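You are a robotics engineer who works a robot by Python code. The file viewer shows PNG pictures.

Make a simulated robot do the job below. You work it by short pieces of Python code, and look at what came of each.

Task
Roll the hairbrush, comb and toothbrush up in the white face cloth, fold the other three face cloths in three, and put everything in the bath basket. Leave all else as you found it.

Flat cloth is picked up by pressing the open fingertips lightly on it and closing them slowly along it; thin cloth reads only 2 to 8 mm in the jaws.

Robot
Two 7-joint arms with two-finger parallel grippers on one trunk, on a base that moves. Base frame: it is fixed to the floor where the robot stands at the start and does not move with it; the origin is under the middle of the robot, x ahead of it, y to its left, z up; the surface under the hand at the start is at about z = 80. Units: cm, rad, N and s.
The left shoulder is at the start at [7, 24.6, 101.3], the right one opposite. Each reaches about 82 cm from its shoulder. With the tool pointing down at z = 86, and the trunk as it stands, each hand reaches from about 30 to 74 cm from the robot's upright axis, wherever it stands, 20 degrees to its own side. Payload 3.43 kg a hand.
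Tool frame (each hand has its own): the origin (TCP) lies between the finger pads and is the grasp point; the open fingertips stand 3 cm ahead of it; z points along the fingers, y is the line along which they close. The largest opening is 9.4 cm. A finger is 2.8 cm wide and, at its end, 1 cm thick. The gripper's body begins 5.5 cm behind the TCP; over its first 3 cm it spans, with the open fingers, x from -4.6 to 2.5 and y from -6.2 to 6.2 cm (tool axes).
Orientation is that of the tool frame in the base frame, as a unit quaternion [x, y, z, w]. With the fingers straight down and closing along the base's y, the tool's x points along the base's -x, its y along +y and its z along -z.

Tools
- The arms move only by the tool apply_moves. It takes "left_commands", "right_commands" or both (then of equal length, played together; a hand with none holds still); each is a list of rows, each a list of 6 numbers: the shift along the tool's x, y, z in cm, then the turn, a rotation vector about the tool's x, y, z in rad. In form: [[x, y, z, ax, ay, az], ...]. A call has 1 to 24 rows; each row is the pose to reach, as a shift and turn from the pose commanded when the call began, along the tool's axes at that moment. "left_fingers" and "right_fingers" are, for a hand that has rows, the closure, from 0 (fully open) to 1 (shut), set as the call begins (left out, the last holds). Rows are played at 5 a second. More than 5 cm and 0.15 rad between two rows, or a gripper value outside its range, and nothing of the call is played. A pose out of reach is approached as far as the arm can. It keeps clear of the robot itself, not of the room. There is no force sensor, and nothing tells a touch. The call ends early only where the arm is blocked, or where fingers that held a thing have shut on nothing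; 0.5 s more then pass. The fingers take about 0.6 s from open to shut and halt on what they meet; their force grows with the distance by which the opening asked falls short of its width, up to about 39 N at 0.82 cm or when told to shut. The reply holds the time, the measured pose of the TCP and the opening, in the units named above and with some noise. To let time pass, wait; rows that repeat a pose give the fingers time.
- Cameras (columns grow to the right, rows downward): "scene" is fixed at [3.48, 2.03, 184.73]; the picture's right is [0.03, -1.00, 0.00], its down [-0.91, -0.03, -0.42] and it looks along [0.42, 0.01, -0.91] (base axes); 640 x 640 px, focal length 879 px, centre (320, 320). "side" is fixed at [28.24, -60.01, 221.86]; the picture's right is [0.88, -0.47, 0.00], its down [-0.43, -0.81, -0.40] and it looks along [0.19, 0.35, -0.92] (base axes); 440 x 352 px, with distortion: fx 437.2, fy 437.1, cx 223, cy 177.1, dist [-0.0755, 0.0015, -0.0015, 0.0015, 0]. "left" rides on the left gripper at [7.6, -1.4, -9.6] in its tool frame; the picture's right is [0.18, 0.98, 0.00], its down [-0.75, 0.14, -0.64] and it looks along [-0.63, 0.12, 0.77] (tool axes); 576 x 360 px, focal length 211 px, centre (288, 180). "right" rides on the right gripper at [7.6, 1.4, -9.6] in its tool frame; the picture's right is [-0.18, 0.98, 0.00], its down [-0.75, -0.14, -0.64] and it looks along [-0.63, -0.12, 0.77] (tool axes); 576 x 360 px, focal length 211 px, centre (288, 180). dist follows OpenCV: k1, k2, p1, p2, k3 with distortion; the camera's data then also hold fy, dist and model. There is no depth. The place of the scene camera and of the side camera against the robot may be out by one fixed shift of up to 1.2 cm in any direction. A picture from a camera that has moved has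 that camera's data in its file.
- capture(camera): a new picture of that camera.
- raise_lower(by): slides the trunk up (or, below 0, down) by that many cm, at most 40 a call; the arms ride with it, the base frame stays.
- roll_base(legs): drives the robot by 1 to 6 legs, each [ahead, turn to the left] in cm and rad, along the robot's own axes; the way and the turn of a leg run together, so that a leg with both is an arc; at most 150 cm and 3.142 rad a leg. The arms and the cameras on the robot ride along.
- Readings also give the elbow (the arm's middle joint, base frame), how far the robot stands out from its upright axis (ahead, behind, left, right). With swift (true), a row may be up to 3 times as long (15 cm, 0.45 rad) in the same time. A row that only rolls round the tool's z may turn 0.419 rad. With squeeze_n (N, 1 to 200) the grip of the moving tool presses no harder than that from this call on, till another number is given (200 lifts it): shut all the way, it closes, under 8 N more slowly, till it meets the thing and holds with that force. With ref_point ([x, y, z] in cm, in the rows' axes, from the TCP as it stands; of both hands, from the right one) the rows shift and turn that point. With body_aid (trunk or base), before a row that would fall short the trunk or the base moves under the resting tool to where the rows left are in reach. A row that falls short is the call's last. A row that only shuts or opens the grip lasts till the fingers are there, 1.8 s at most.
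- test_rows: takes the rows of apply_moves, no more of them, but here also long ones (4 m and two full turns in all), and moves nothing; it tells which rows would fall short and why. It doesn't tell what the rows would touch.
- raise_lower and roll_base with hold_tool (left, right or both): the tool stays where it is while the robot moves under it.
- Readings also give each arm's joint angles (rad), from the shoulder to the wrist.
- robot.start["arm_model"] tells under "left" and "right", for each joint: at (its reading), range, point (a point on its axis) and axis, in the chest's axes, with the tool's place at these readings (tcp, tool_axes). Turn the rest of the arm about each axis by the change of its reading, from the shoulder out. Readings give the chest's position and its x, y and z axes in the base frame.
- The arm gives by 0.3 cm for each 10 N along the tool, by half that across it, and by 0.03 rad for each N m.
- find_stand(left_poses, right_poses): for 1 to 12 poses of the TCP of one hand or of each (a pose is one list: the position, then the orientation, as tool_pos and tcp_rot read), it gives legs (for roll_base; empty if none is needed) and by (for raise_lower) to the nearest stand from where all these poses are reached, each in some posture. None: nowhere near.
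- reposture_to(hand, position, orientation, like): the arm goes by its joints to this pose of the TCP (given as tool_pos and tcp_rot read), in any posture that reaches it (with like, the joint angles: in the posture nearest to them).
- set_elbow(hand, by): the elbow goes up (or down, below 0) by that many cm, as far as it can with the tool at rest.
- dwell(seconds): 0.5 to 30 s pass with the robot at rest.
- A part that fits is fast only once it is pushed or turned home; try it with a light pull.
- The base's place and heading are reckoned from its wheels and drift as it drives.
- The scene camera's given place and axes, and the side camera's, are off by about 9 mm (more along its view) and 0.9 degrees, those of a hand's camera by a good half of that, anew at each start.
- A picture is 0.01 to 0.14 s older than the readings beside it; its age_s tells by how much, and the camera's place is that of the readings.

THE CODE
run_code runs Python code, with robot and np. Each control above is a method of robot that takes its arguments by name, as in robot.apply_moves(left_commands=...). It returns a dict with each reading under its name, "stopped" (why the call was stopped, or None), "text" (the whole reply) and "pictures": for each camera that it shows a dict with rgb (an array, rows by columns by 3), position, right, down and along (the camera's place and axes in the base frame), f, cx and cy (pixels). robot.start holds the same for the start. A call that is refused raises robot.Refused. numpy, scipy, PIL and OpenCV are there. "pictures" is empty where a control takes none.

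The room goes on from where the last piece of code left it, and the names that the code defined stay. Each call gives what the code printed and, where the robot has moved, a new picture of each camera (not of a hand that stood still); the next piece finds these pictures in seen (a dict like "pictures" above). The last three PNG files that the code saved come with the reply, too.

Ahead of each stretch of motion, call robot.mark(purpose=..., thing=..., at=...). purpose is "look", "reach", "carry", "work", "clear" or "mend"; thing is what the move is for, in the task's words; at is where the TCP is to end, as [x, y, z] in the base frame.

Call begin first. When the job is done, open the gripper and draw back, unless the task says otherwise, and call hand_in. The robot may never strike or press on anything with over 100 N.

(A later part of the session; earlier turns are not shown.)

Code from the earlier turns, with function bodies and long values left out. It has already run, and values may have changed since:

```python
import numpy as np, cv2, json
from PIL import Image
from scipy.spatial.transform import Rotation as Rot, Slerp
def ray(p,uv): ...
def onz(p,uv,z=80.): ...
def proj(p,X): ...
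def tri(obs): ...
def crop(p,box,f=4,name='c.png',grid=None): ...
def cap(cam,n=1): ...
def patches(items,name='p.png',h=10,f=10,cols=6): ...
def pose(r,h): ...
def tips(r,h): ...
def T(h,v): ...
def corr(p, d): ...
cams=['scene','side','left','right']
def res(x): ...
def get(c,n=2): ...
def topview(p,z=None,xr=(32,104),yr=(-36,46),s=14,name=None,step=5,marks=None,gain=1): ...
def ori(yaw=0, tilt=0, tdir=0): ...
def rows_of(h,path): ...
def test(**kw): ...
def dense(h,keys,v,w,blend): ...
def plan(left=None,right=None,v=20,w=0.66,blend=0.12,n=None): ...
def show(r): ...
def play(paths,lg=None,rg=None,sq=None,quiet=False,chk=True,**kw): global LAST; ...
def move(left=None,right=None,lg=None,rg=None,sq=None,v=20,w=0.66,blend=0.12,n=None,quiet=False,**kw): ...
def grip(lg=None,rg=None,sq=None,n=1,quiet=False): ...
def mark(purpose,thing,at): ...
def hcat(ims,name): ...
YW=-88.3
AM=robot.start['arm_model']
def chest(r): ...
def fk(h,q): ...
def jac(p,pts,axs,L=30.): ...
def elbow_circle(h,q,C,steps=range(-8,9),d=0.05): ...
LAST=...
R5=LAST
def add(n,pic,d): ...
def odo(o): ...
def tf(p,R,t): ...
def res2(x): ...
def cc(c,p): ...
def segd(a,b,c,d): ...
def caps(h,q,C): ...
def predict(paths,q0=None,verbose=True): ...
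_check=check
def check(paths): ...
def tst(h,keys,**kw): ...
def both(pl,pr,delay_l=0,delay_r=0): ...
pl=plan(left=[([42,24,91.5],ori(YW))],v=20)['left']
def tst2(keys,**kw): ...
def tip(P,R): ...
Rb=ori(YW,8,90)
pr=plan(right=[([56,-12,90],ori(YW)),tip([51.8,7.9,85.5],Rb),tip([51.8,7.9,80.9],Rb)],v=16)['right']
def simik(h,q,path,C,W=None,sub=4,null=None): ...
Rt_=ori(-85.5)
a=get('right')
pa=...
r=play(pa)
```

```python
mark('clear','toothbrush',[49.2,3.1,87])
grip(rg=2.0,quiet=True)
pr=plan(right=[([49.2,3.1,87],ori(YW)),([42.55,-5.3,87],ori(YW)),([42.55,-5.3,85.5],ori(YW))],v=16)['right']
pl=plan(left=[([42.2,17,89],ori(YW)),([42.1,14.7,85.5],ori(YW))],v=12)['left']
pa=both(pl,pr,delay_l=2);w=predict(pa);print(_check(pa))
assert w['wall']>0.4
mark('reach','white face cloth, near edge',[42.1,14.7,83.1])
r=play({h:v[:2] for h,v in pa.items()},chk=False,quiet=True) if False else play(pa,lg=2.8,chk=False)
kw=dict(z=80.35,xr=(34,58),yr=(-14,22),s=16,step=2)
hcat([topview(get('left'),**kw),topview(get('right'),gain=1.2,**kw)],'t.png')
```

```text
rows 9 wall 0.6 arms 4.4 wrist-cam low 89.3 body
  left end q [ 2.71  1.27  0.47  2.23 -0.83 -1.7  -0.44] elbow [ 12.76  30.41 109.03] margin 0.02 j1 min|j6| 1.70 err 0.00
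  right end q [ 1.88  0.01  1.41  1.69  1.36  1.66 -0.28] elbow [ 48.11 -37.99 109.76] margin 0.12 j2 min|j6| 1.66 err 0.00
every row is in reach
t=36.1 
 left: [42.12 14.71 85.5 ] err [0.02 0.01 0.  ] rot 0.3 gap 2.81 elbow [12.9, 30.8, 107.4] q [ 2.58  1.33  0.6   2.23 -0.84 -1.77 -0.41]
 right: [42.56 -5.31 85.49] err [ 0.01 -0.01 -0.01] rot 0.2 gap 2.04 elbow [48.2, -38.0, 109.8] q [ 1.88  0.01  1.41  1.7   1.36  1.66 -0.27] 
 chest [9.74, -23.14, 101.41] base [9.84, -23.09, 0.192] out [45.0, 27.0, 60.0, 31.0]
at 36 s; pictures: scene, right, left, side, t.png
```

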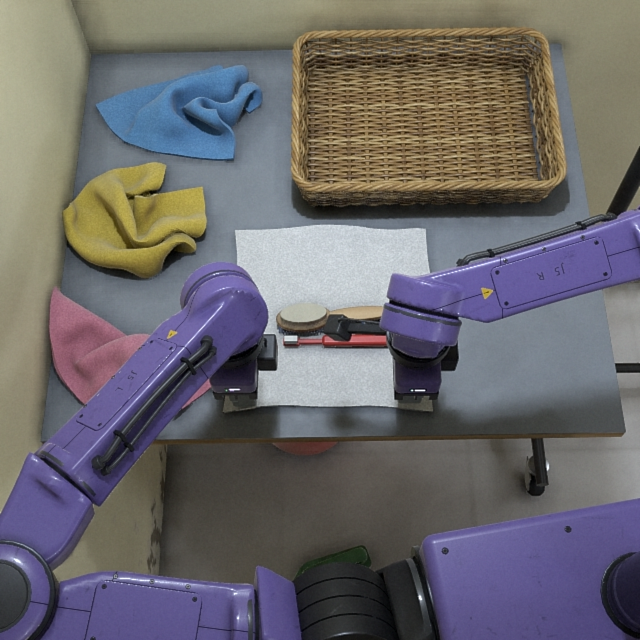

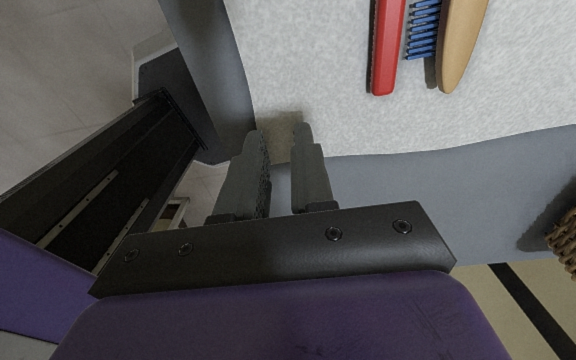

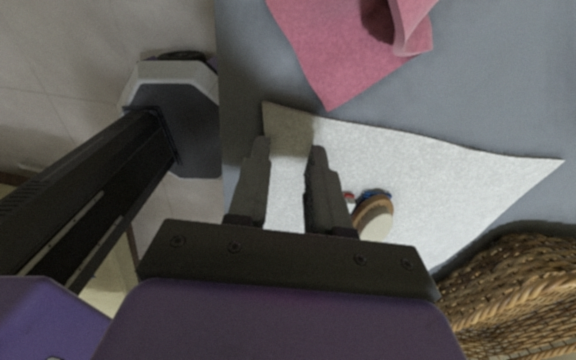

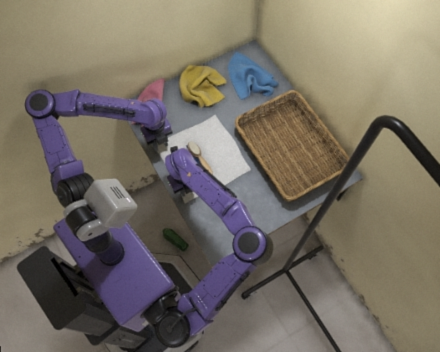

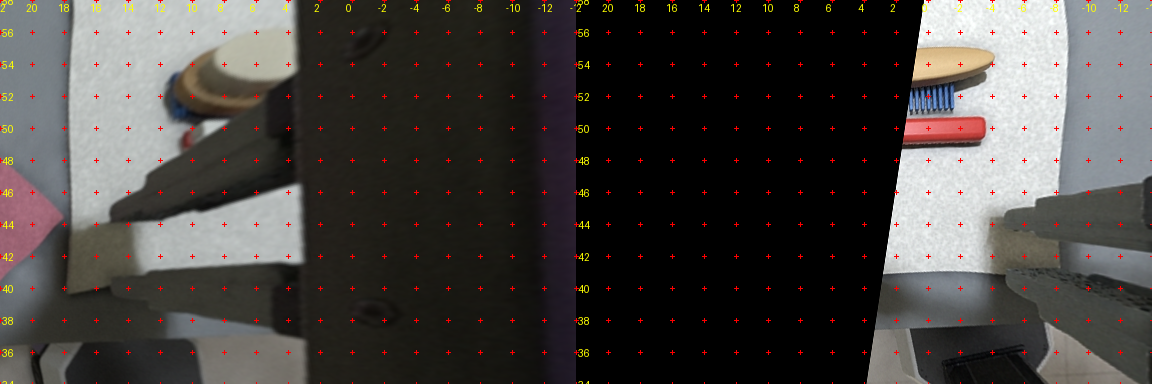

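```python
pa=plan(left=[([42.15,14.7,83.1],ori(YW))],right=[([42.7,-5.3,83.1],ori(YW))],v=8)
predict(pa)
r=play(pa,lg=2.8,rg=2.8,chk=False)
mark('work','white face cloth, pinch the near edge',[42.15,14.7,83.1])
r=grip(lg=0,rg=0,sq=7)
def hands(name='h.png',box=(168,60,408,240),f=2.5,g=1.3):
    ims=[]
    for c in ['left','right']:
        p=get(c);im=Image.fromarray(np.clip(p['rgb']*g,0,255).astype(np.uint8)).crop(box);ims.append(im.resize((int(im.width*f),int(im.height*f)),Image.LANCZOS))
    hcat(ims,name)
hands()
```

```text
rows 4 wall 1.0 arms 4.4 wrist-cam low 87.8 body
  left end q [ 2.52  1.33  0.59  2.24 -0.93 -1.7  -0.43] elbow [ 13.14  30.92 106.93] margin 0.27 j4 min|j6| 1.70 err 0.00
  right end q [ 1.84  0.01  1.38  1.7   1.34  1.62 -0.25] elbow [ 48.44 -37.75 108.54] margin 0.41 j2 min|j6| 1.62 err 0.00
t=37.2 
 left: [42.12 14.71 83.37] err [-0.03  0.01  0.27] rot 0.3 gap 2.81 elbow [13.1, 30.9, 107.1] q [ 2.53  1.33  0.58  2.24 -0.92 -1.7  -0.43]
 right: [42.66 -5.28 83.29] err [-0.04  0.02  0.19] rot 0.3 gap 2.81 elbow [48.4, -37.8, 108.6] q [ 1.84  0.01  1.38  1.7   1.34  1.62 -0.25] 
 chest [9.68, -23.19, 101.43] base [9.84, -23.09, 0.192] out [45.0, 27.0, 60.0, 31.0] 
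t=40.0 
 left: [42.16 14.65 83.39] err [ 0.01 -0.05  0.29] rot 0.3 gap 0.48 elbow [13.1, 30.9, 107.0] q [ 2.53  1.33  0.58  2.24 -0.92 -1.7  -0.43]
 right: [42.61 -5.3  83.3 ] err [-0.09  0.    0.2 ] rot 0.3 gap 0.48 elbow [48.4, -37.7, 108.6] q [ 1.84  0.01  1.38  1.7   1.34  1.62 -0.25] 
 chest [9.66, -23.22, 101.41] base [9.83, -23.09, 0.192] out [44.0, 27.0, 60.0, 31.0]
at 40 s; pictures: scene, right, left, side, h.png
```

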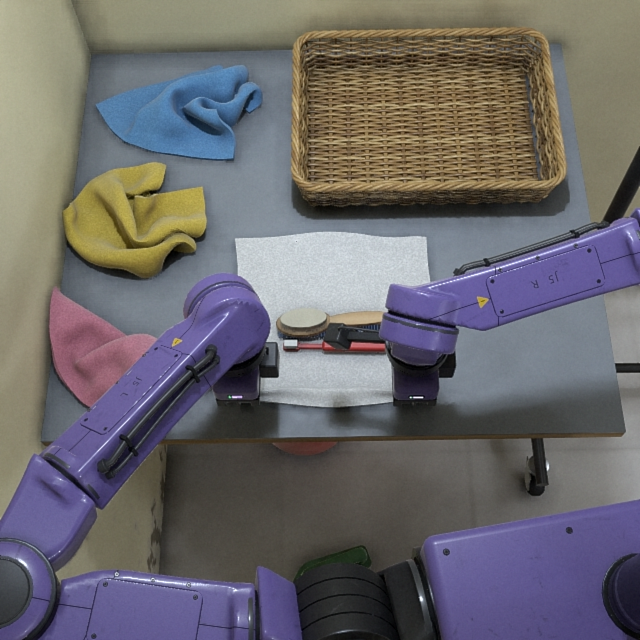

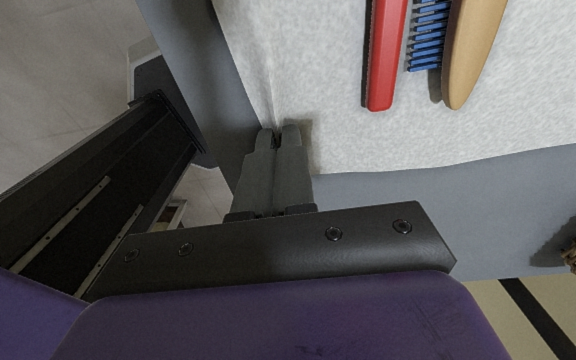

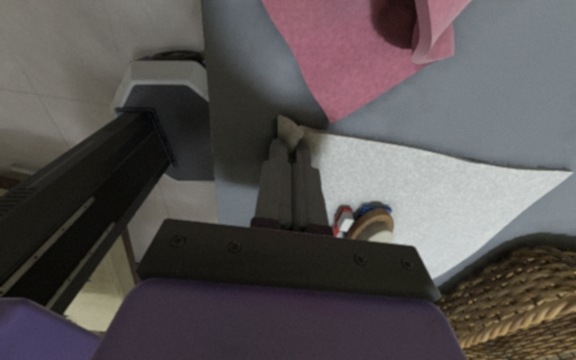

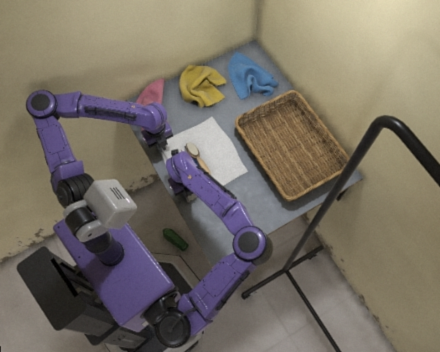

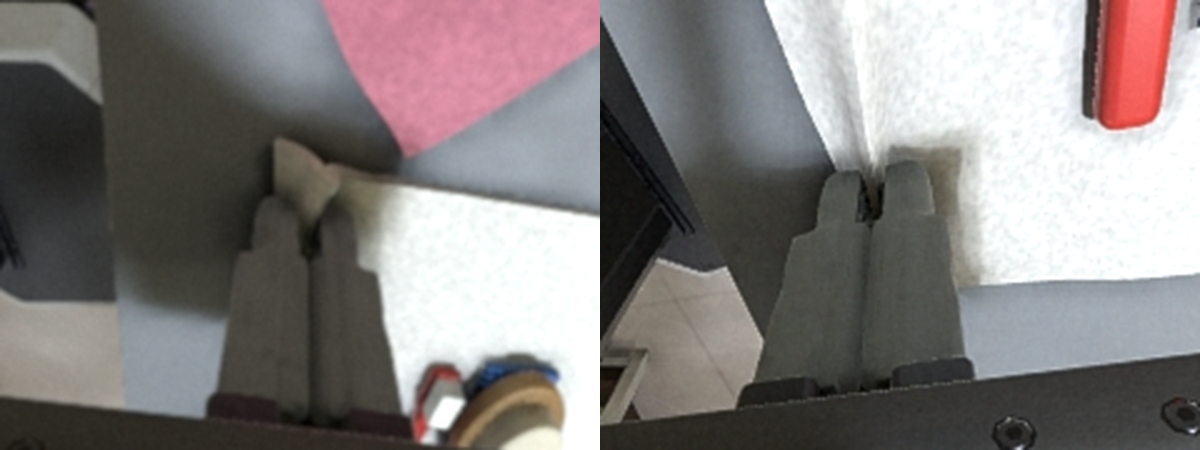

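```python
def arc(pts,y,dx,yw=YW): return [tip([x_+dx,y,z_],ori(yw,t_,0)) for x_,z_,t_ in pts]
pts=[(42.7,82.3,0),(44.8,84.7,-5),(48.3,85.5,-13),(51.5,84.5,-21),(53.2,83.2,-25)]
pa=plan(left=arc(pts,14.7,-0.3),right=arc(pts,-5.3,0.3),v=8,blend=0.15)
predict(pa);print(_check(pa))
mark('work','white face cloth, roll over the things',pa['left'][-1][0])
r=play(pa,sq=20,chk=False);hands()
```

```text
rows 13 wall 1.1 arms 4.4 wrist-cam low 88.2 body
  left end q [ 2.14  0.59  0.71  1.38 -0.19 -2.01 -0.62] elbow [ 30.74  20.92 113.13] margin 0.28 j4 min|j6| 1.70 err 0.00
  right end q [ 1.74 -0.08  1.33  0.96  1.61  2.   -1.07] elbow [ 48.1  -35.38 105.71] margin 0.32 j2 min|j6| 1.63 err 0.00
every row is in reach
t=43.0 
 left: [54.17 14.68 85.9 ] err [ 0.   -0.02 -0.02] rot 0.2 gap 0.41 elbow [30.7, 20.9, 113.2] q [ 2.15  0.59  0.7   1.38 -0.19 -2.   -0.63]
 right: [54.69 -5.24 85.92] err [-0.08  0.06  0.  ] rot 0.2 gap 0.41 elbow [48.2, -35.5, 105.7] q [ 1.75 -0.07  1.34  0.98  1.61  1.99 -1.06] 
 chest [9.73, -23.15, 101.33] base [9.84, -23.09, 0.192] out [65.0, 27.0, 47.0, 31.0]
at 43 s; pictures: scene, right, left, side, h.png
```

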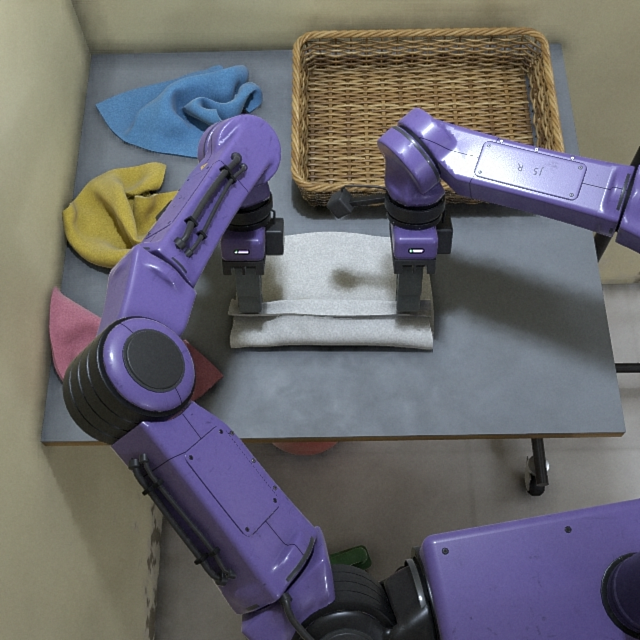

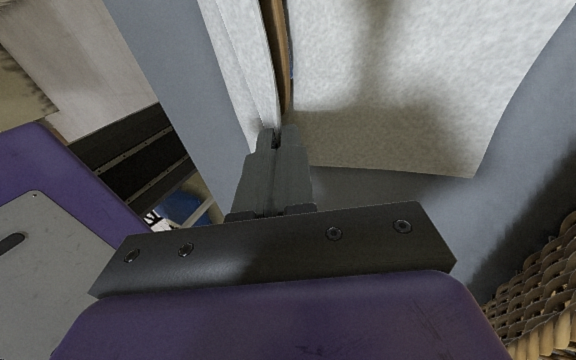

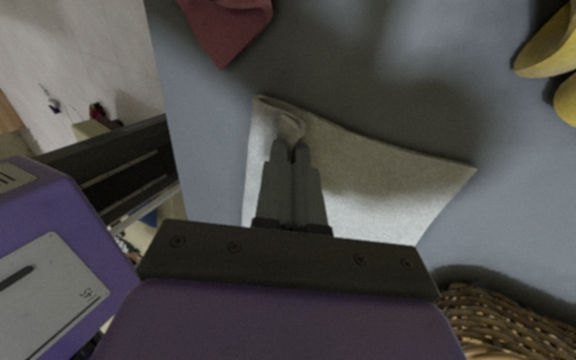

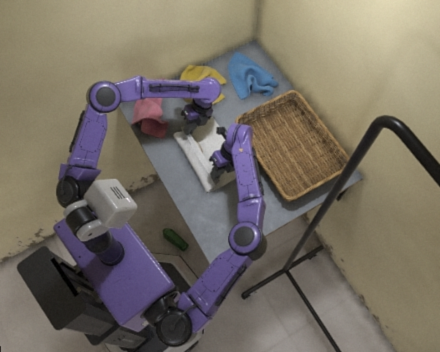

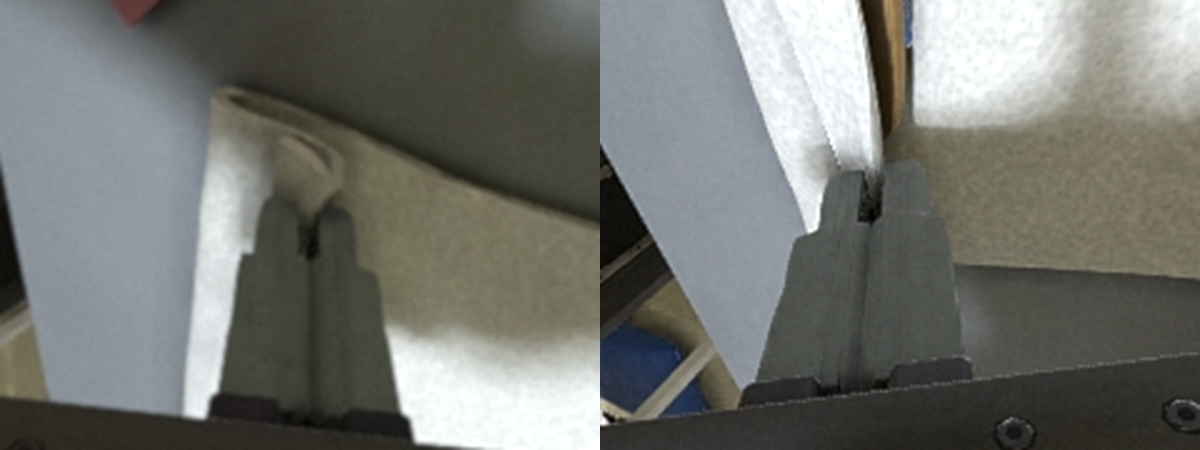

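```python
mark('clear','white face cloth, near edge',[56,14.7,86])
grip(lg=2.4,rg=2.4);hands()
crop(get('scene'),(210,210,450,370),5,'a.png',20)
```

```text
t=43.8 
 left: [54.21 14.69 85.89] err [ 0.04 -0.01 -0.03] rot 0.2 gap 2.41 elbow [30.7, 20.9, 113.2] q [ 2.15  0.59  0.7   1.38 -0.19 -2.   -0.63]
 right: [54.77 -5.34 85.91] err [ 0.   -0.04 -0.01] rot 0.3 gap 2.41 elbow [48.2, -35.5, 105.7] q [ 1.75 -0.07  1.33  0.97  1.61  2.   -1.06] 
 chest [9.75, -23.15, 101.33] base [9.84, -23.09, 0.192] out [65.0, 27.0, 47.0, 31.0]
at 44 s; pictures: scene, right, left, side, h.png, a.png
```

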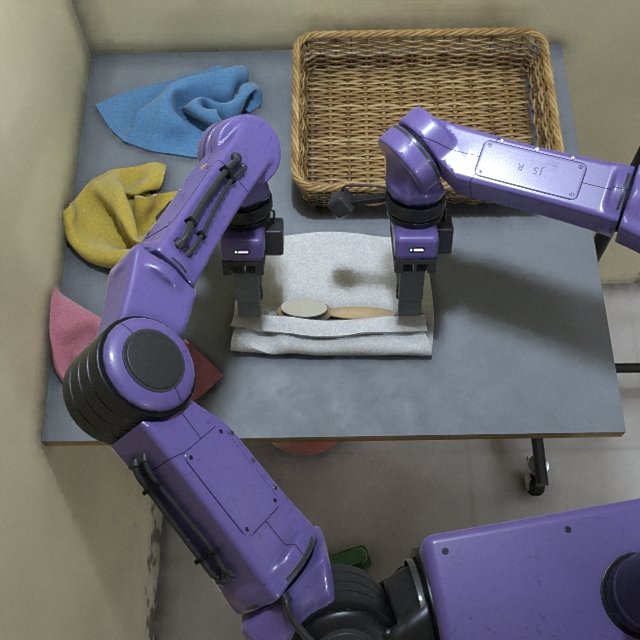

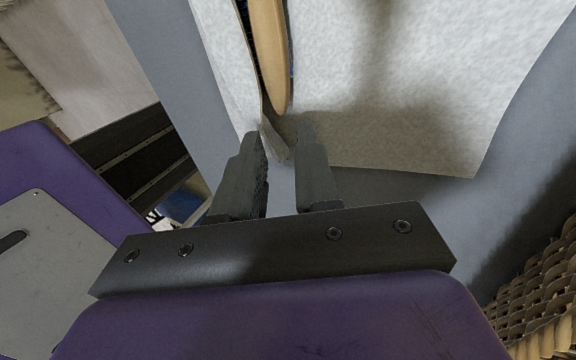

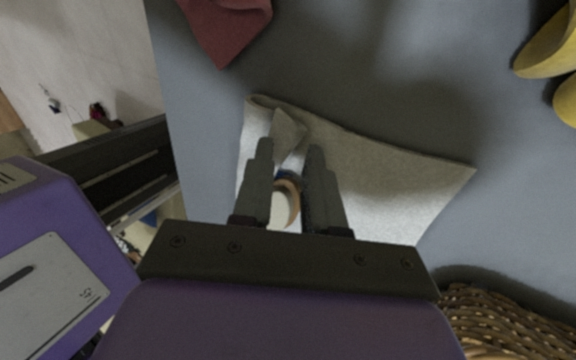

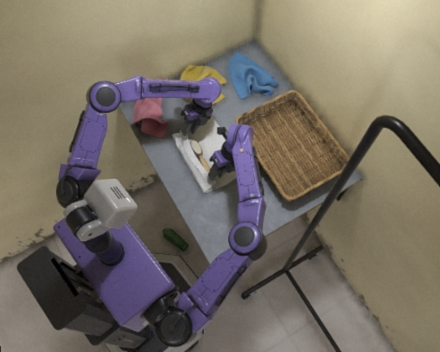

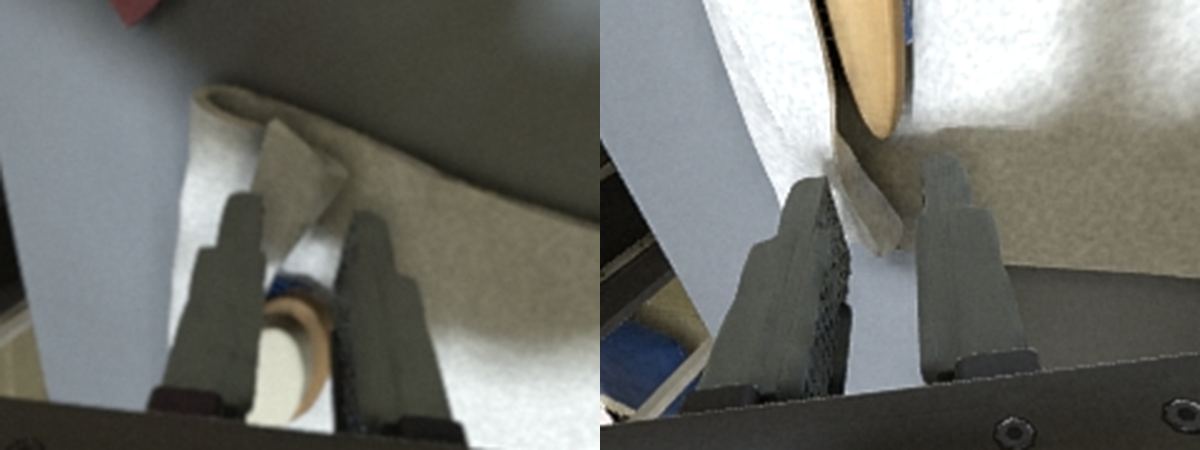

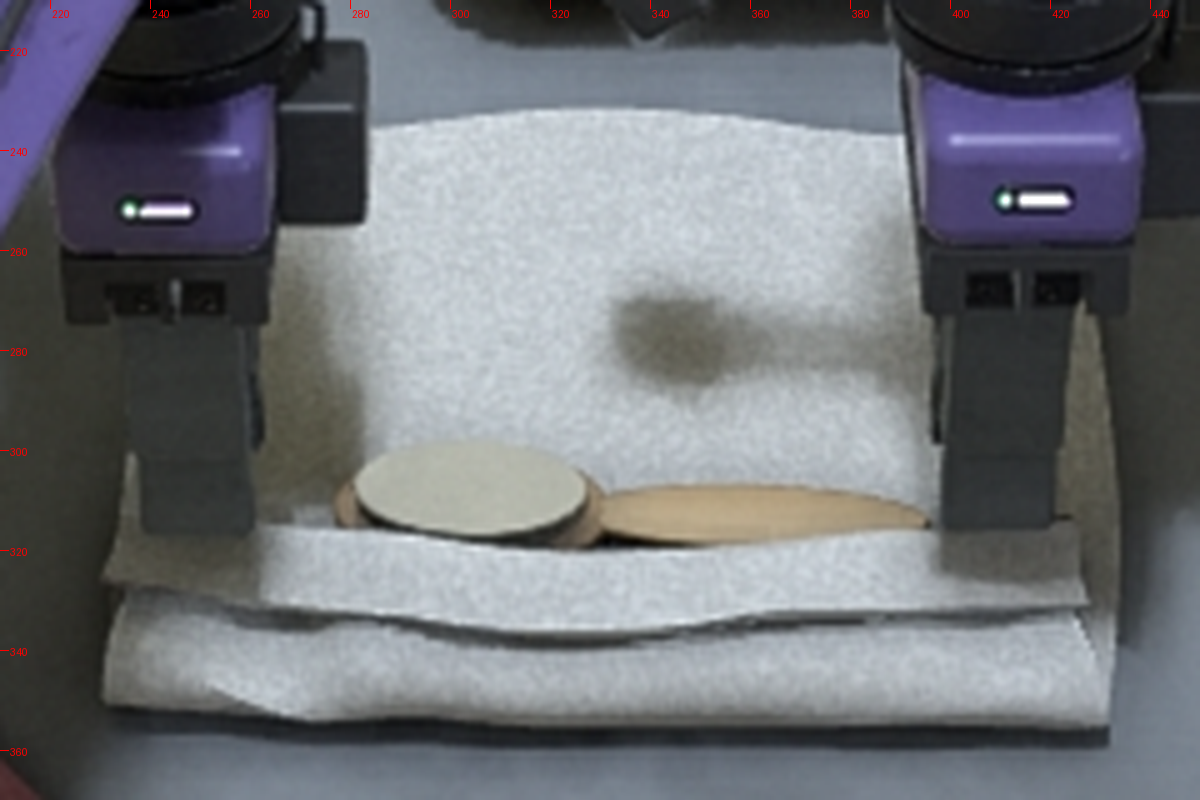

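```python
V={c:get(c,3) for c in cams}
print('hem corner L',tri([(V['scene'],(231,325.5)),(V['left'],(278,108))]))
print('fold L',tri([(V['scene'],(231,349)),(V['left'],(245,99))]))
for y in (17.5,): print('bend L', (lambda o,d:o+d*(y-o[1])/d[1])(*ray(V['left'],(306,131))))
print('hem corner R',tri([(V['scene'],(427.5,330.5)),(V['right'],(262,122))]))
print('brush tip',tri([(V['scene'],(396,314.5)),(V['right'],(281,115))]))
for h in ['left','right']:
    p_,R_=pose(LAST,h);print(h,[p_+R_.apply([0,yy,3]) for yy in (-2.2,-1.2,1.2,2.2)])
crop(V['left'],(220,80,360,230),7,'a.png',10);crop(V['right'],(180,0,360,200),5,'b.png',10);crop(V['side'],(160,100,270,210),9,'c.png',10)
```

```text
hem corner L (array([50.8 , 17.4 , 81.63]), array([0.07, 0.07]))
fold L (array([47.71, 17.08, 81.34]), array([0.06, 0.06]))
bend L [53.75 17.5  83.45]
hem corner R (array([50.67, -6.56, 80.43]), array([1.46, 1.46]))
brush tip (array([53.01, -3.83, 81.47]), array([0.01, 0.01]))
left [array([50.95, 14.63, 84.1 ]), array([51.86, 14.65, 83.67]), array([54.03, 14.72, 82.66]), array([54.94, 14.74, 82.24])]
right [array([51.5 , -5.4 , 84.14]), array([52.4 , -5.37, 83.71]), array([54.57, -5.3 , 82.69]), array([55.47, -5.27, 82.26])]
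at 44 s; pictures: a.png, b.png, c.png
```

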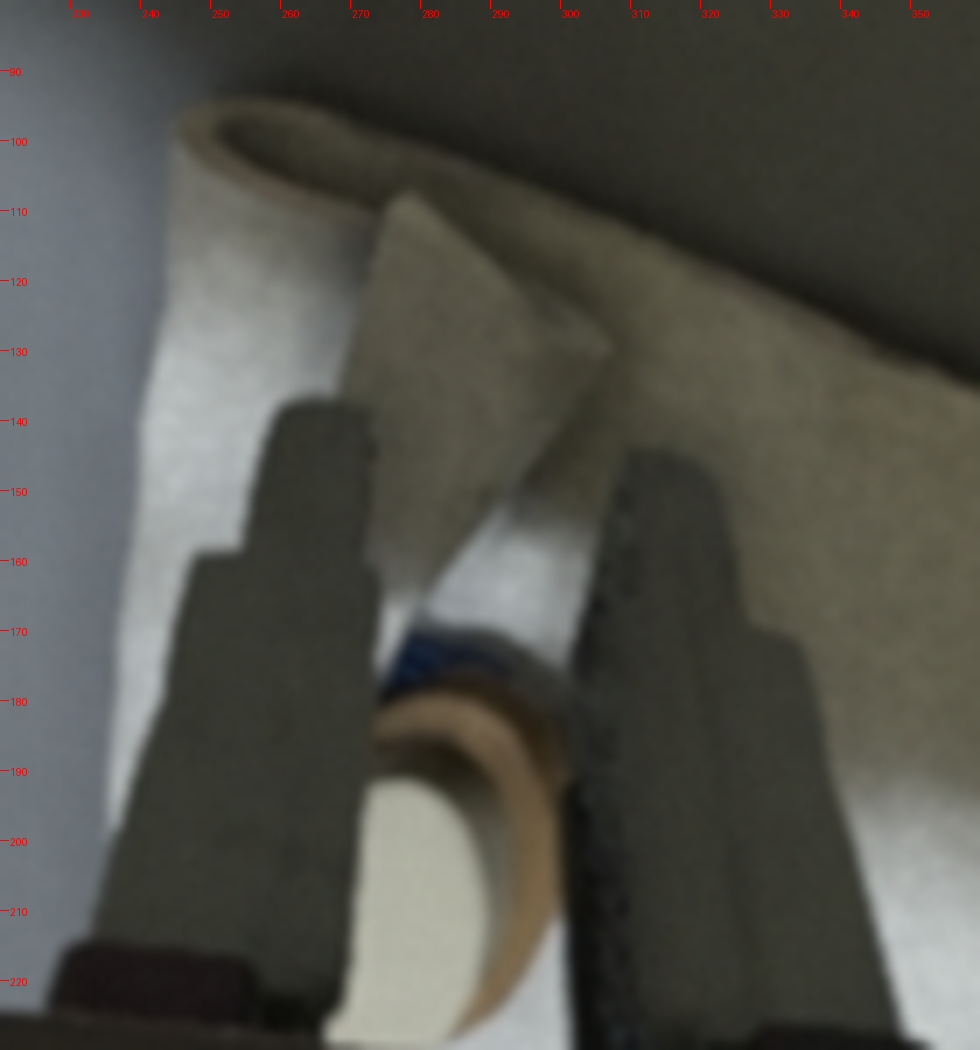

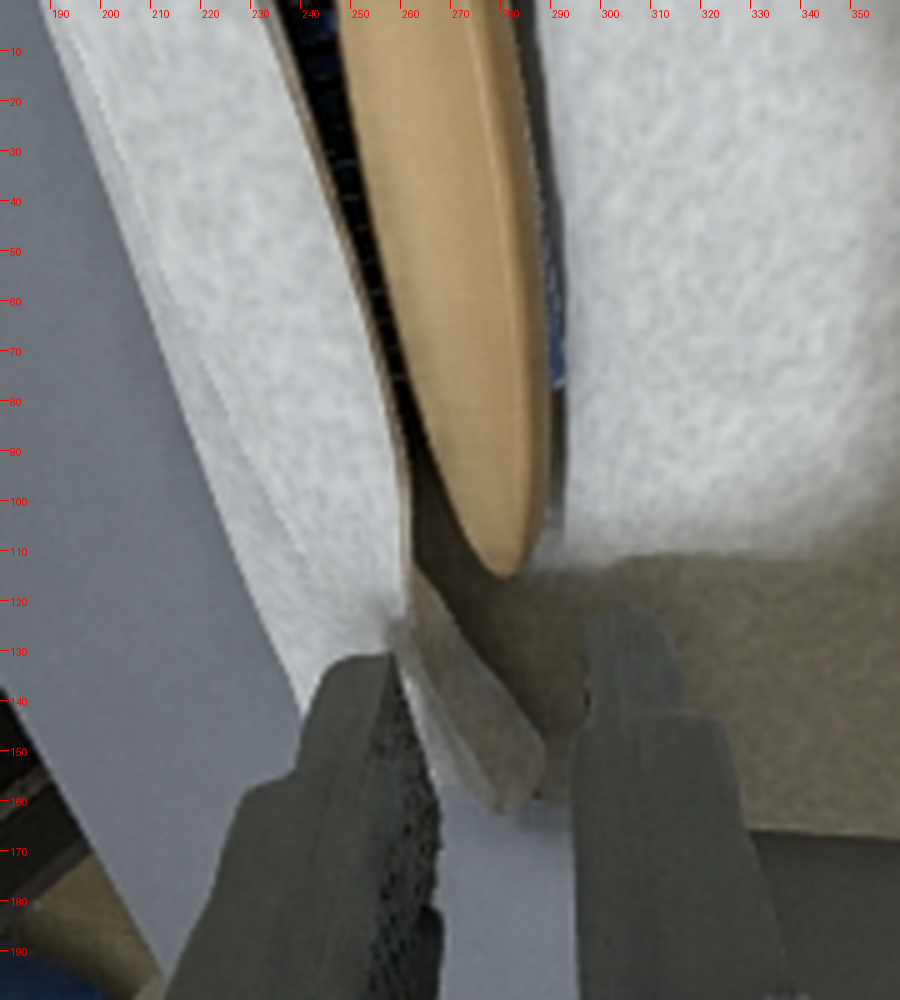

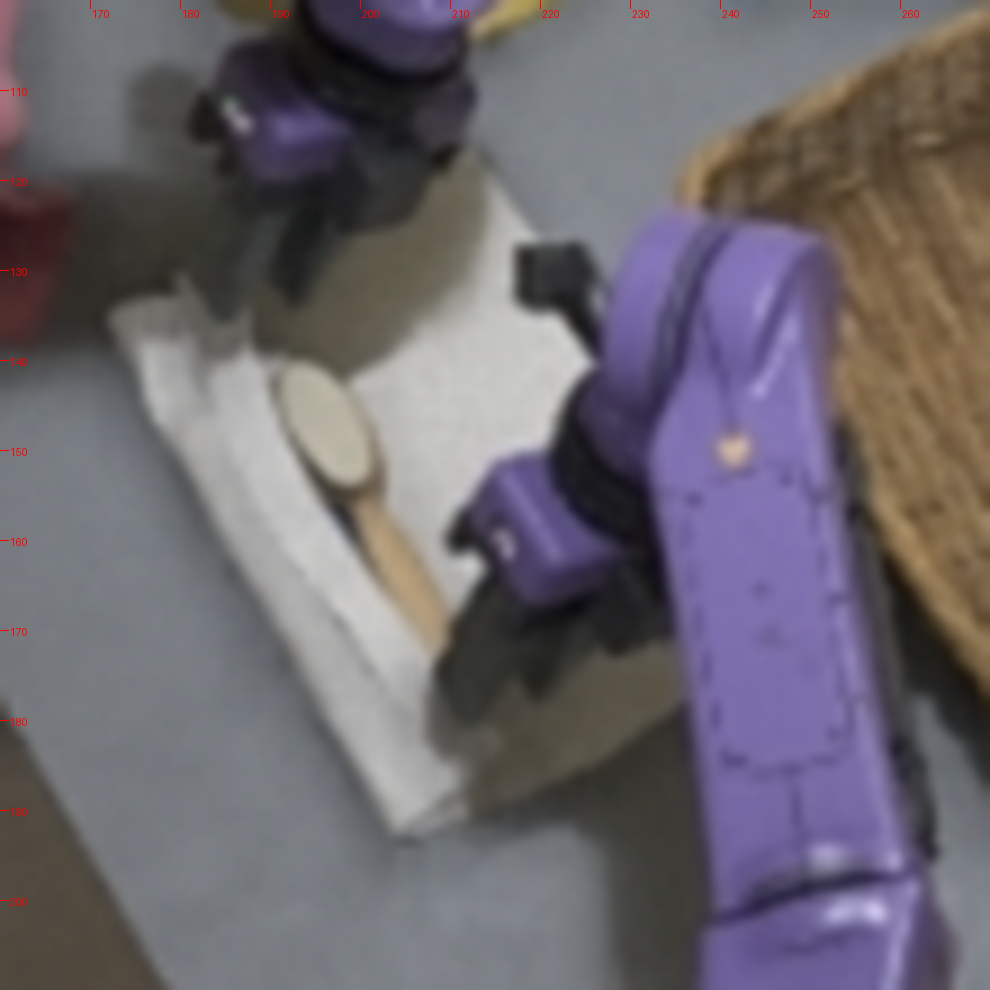

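```python
def curve_hit(pa_,uv,pb,curve):
    # point on the ray of uv in pa_ whose picture in pb lies on the polyline
    o,d=ray(pa_,uv);zs=np.arange(79.5,90,0.02);X=o+d*((zs-o[2])/d[2])[:,None];U=proj(pb,X)
    c=np.array(curve,float);cs=np.concatenate([a+(b-a)*np.linspace(0,1,60)[:,None] for a,b in zip(c[:-1],c[1:])])
    D=np.linalg.norm(U[:,None]-cs[None],axis=2).min(1);i=D.argmin();return X[i],round(D[i],1)
edgeR=[(232,0),(243,32),(252,60),(259,85),(261,105),(261,118)]
for uv in [(350,319),(370,317.5),(390,315.5),(397,315.3)]: print('edge',curve_hit(V['scene'],uv,V['right'],edgeR))
for uv in [(277,160),(289,150),(283,162),(268,145)]: print(uv,tri([(V['scene'],(425.5,313.5)),(V['right'],uv)]))
for uv in [(307,130),(298,128)]: print(uv,curve_hit(V['left'],uv,V['scene'],[(231,325),(235,312),(236,301)]))
edgeL=[(307,131),(297,145),(288,156),(280,168),(273,178)]
for uv in [(262,315.5),(270,315.5),(278,316)]: print('edgeL',curve_hit(V['scene'],uv,V['left'],edgeL))
def enh(p,box,f,name=None,pc=(2,99.5)):
    a=np.asarray(p['rgb'],float)[box[1]:box[3],box[0]:box[2]];g=np.log(a+8);lo,hi=np.percentile(g,pc)
    q=dict(p);q['rgb']=np.clip((np.log(np.asarray(p['rgb'],float)+8)-lo)/(hi-lo)*255,0,255);crop(q,box,f,name or 'e.png',10)
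V['left']=get('left',8);V['right']=get('right',8);V['scene']=get('scene',6)
enh(V['left'],(262,92,325,140),14,'a.png',(1,96));enh(V['right'],(250,100,305,170),12,'b.png',(1,96));enh(V['scene'],(390,290,445,360),12,'c.png')
```

```text
edge (array([51.84,  2.09, 82.24]), np.float64(0.1))
edge (array([52.14, -0.46, 82.2 ]), np.float64(0.1))
edge (array([52.26, -2.99, 82.66]), np.float64(0.0))
edge (array([52.25, -3.87, 82.78]), np.float64(5.3))
(277, 160) (array([52.6 , -7.35, 82.5 ]), array([0.2, 0.2]))
(289, 150) (array([53.14, -7.33, 81.21]), array([0.36, 0.36]))
(283, 162) (array([52.87, -7.52, 82.18]), array([0.03, 0.03]))
(268, 145) (array([52.23, -6.74, 82.52]), array([0.88, 0.88]))
(307, 130) (array([53.44, 16.9 , 82.02]), np.float64(0.1))
(298, 128) (array([52.82, 16.88, 82.22]), np.float64(0.0))
edgeL (array([52.28, 13.43, 81.8 ]), np.float64(0.1))
edgeL (array([52.01, 12.33, 82.42]), np.float64(0.1))
edgeL (array([52.01, 11.31, 82.32]), np.float64(4.3))
at 44 s; pictures: a.png, b.png, c.png
```

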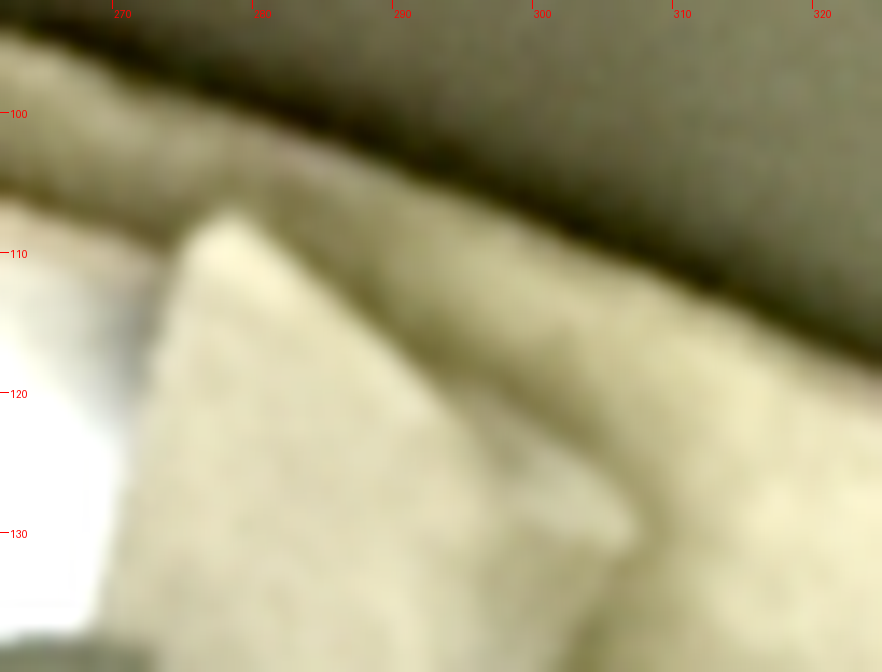

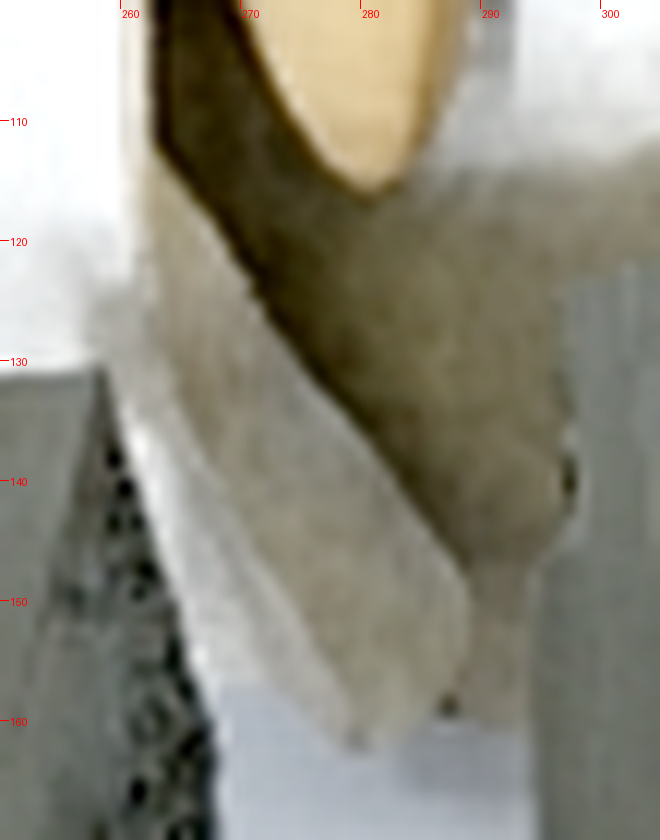

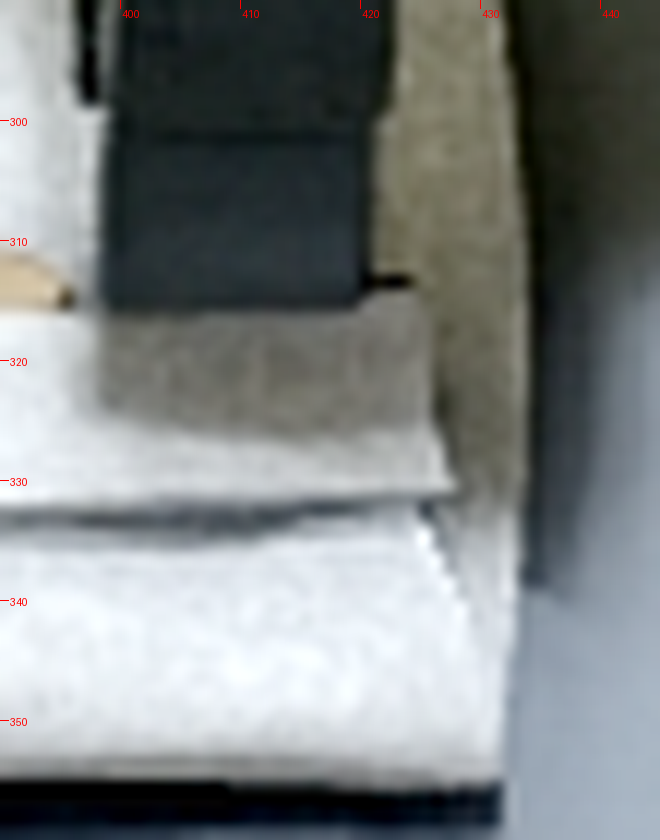

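```python
edgeR2=[(190,5),(207,42),(222,75),(240,110),(250,135)]
for uv in [(350,335),(370,333.3),(390,333),(400,333)]: print('edge',curve_hit(V['scene'],uv,V['right'],edgeR2))
edgeL2=[(276,108),(271,122),(268,138)]
for uv in [(236,326),(242,327),(250,328.5)]: print('edgeL',curve_hit(V['scene'],uv,V['left'],edgeL2))
def fin(P,R,gap,side):
    # TCP pose that puts the inner tip edge of the finger on tool-y side (+1/-1) at P
    return (np.array(P,float)-R.apply([0,side*gap/2,3]),R)
Rs=ori(YW,30,0);print(Rs.apply([0,1,0]))
def scoop(y,dx): return [tip([51+dx,y,85.5],ori(YW,5,0)),fin([48.3+dx,y,82.8],Rs,3.2,-1),fin([48.5+dx,y,81.25],Rs,3.2,-1),fin([50.6+dx,y,81.1],Rs,3.2,-1)]
pa=plan(left=scoop(14.7,0),right=scoop(-5.7,0),v=8,blend=0.1);predict(pa);print(_check(pa))
enh(V['right'],(170,0,300,170),7,'b.png',(45,99.9))
```

```text
edge (array([49.39,  2.04, 82.7 ]), np.float64(0.3))
edge (array([49.73, -0.47, 82.6 ]), np.float64(0.2))
edge (array([50.01, -3.01, 82.22]), np.float64(0.1))
edge (array([50.1 , -4.28, 82.1 ]), np.float64(0.1))
edgeL (array([50.61, 16.64, 82.  ]), np.float64(0.0))
edgeL (array([50.53, 15.87, 81.92]), np.float64(0.1))
edgeL (array([50.43, 14.86, 81.74]), np.float64(0.1))
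[0.87 0.03 0.5 ]
rows 12 wall 0.4 arms 4.4 wrist-cam low 86.5 body
  left end q [ 2.47  1.41  0.63  2.28 -1.51 -1.21 -0.49] elbow [ 12.    31.26 104.87] margin 0.17 j4 min|j6| 1.21 err 0.00
  right end q [ 2.04 -0.06  1.22  1.75  1.01  1.59 -0.08] elbow [ 46.19 -36.42 113.35] margin 0.33 j2 min|j6| 1.59 err 0.00
every row is in reach
at 44 s; pictures: scene, side, b.png
```

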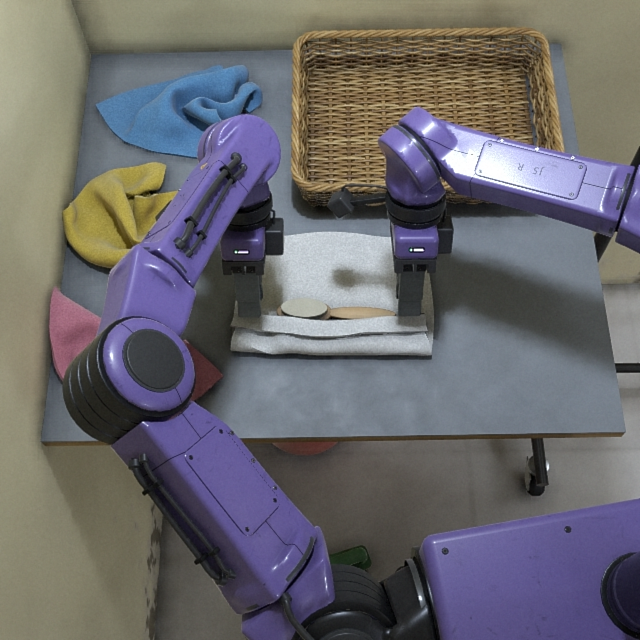

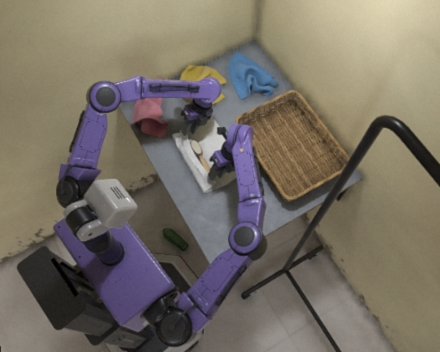

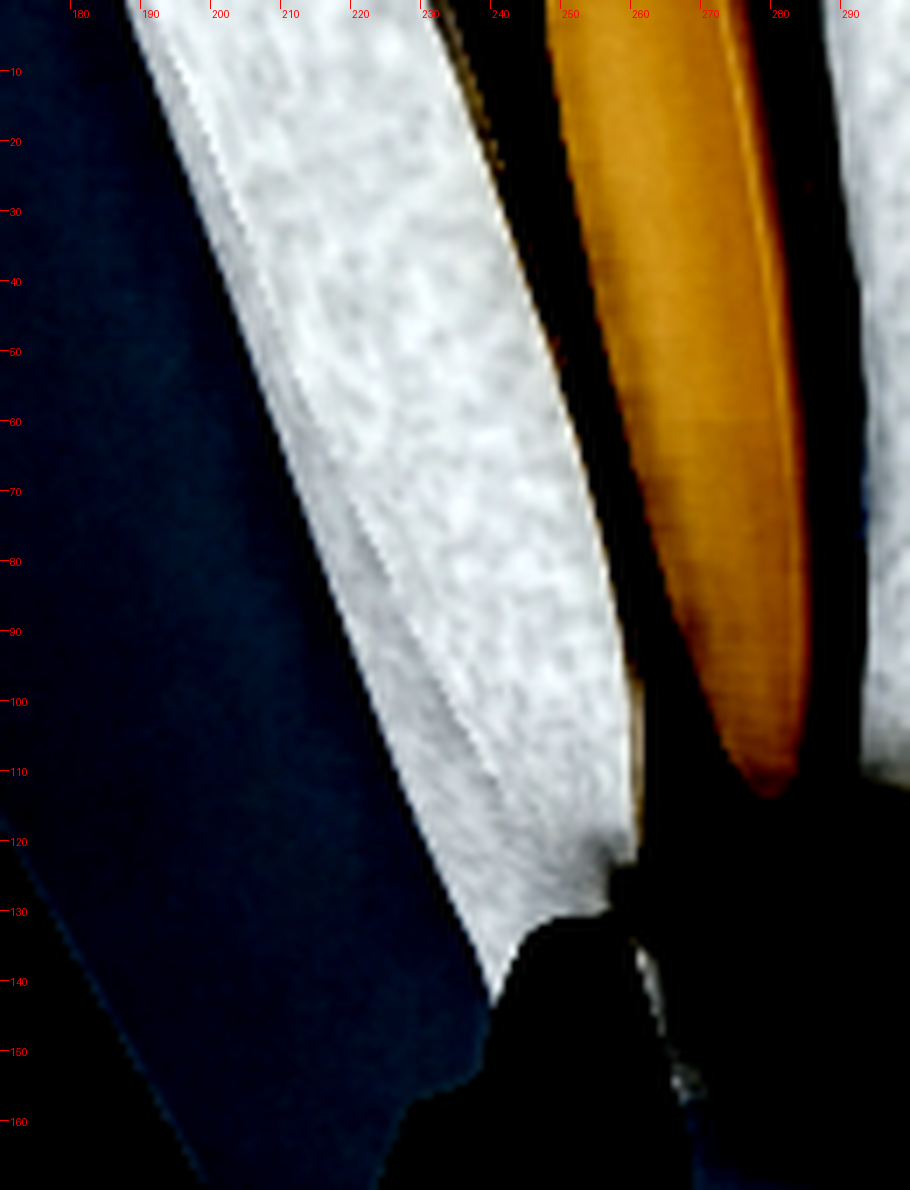

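```python
Rs=ori(YW,20,0)
def scoop(y,dx): return [tip([51.8+dx,y,85],ori(YW,-5,0)),fin([48.7+dx,y,83.2],Rs,3.6,-1),fin([48.9+dx,y,81.15],Rs,3.6,-1),fin([51.3+dx,y,81.05],Rs,3.6,-1)]
pa=plan(left=scoop(14.8,0),right=scoop(-5.9,0),v=7,blend=0.1);w=predict(pa);print(_check(pa))
assert w['wall']>0.8
mark('mend','white face cloth, turned-back hem',pa['left'][-1][0])
r=play(pa,lg=3.6,rg=3.6,chk=False);hands();crop(get('scene'),(210,240,450,400),5,'a.png',20)
```

```text
rows 11 wall 1.1 arms 4.5 wrist-cam low 87.6 body
  left end q [ 2.4   1.2   0.69  2.12 -1.24 -1.26 -0.54] elbow [ 16.26  30.15 108.75] margin 0.31 j4 min|j6| 1.26 err 0.00
  right end q [ 1.97  0.01  1.26  1.65  1.14  1.58 -0.25] elbow [ 47.49 -38.04 111.66] margin 0.35 j2 min|j6| 1.58 err 0.00
every row is in reach
t=46.6 
 left: [51.98 14.82 84.55] err [ 0.02 -0.03  0.07] rot 0.3 gap 3.63 elbow [16.4, 30.1, 108.9] q [ 2.4   1.2   0.69  2.11 -1.24 -1.27 -0.55]
 right: [51.9  -5.82 84.51] err [-0.06  0.03  0.03] rot 0.2 gap 3.63 elbow [47.5, -38.1, 111.7] q [ 1.97  0.01  1.26  1.66  1.14  1.58 -0.25] 
 chest [9.71, -23.16, 101.36] base [9.83, -23.09, 0.192] out [53.0, 27.0, 59.0, 31.0]
at 47 s; pictures: scene, right, left, side, h.png, a.png
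```

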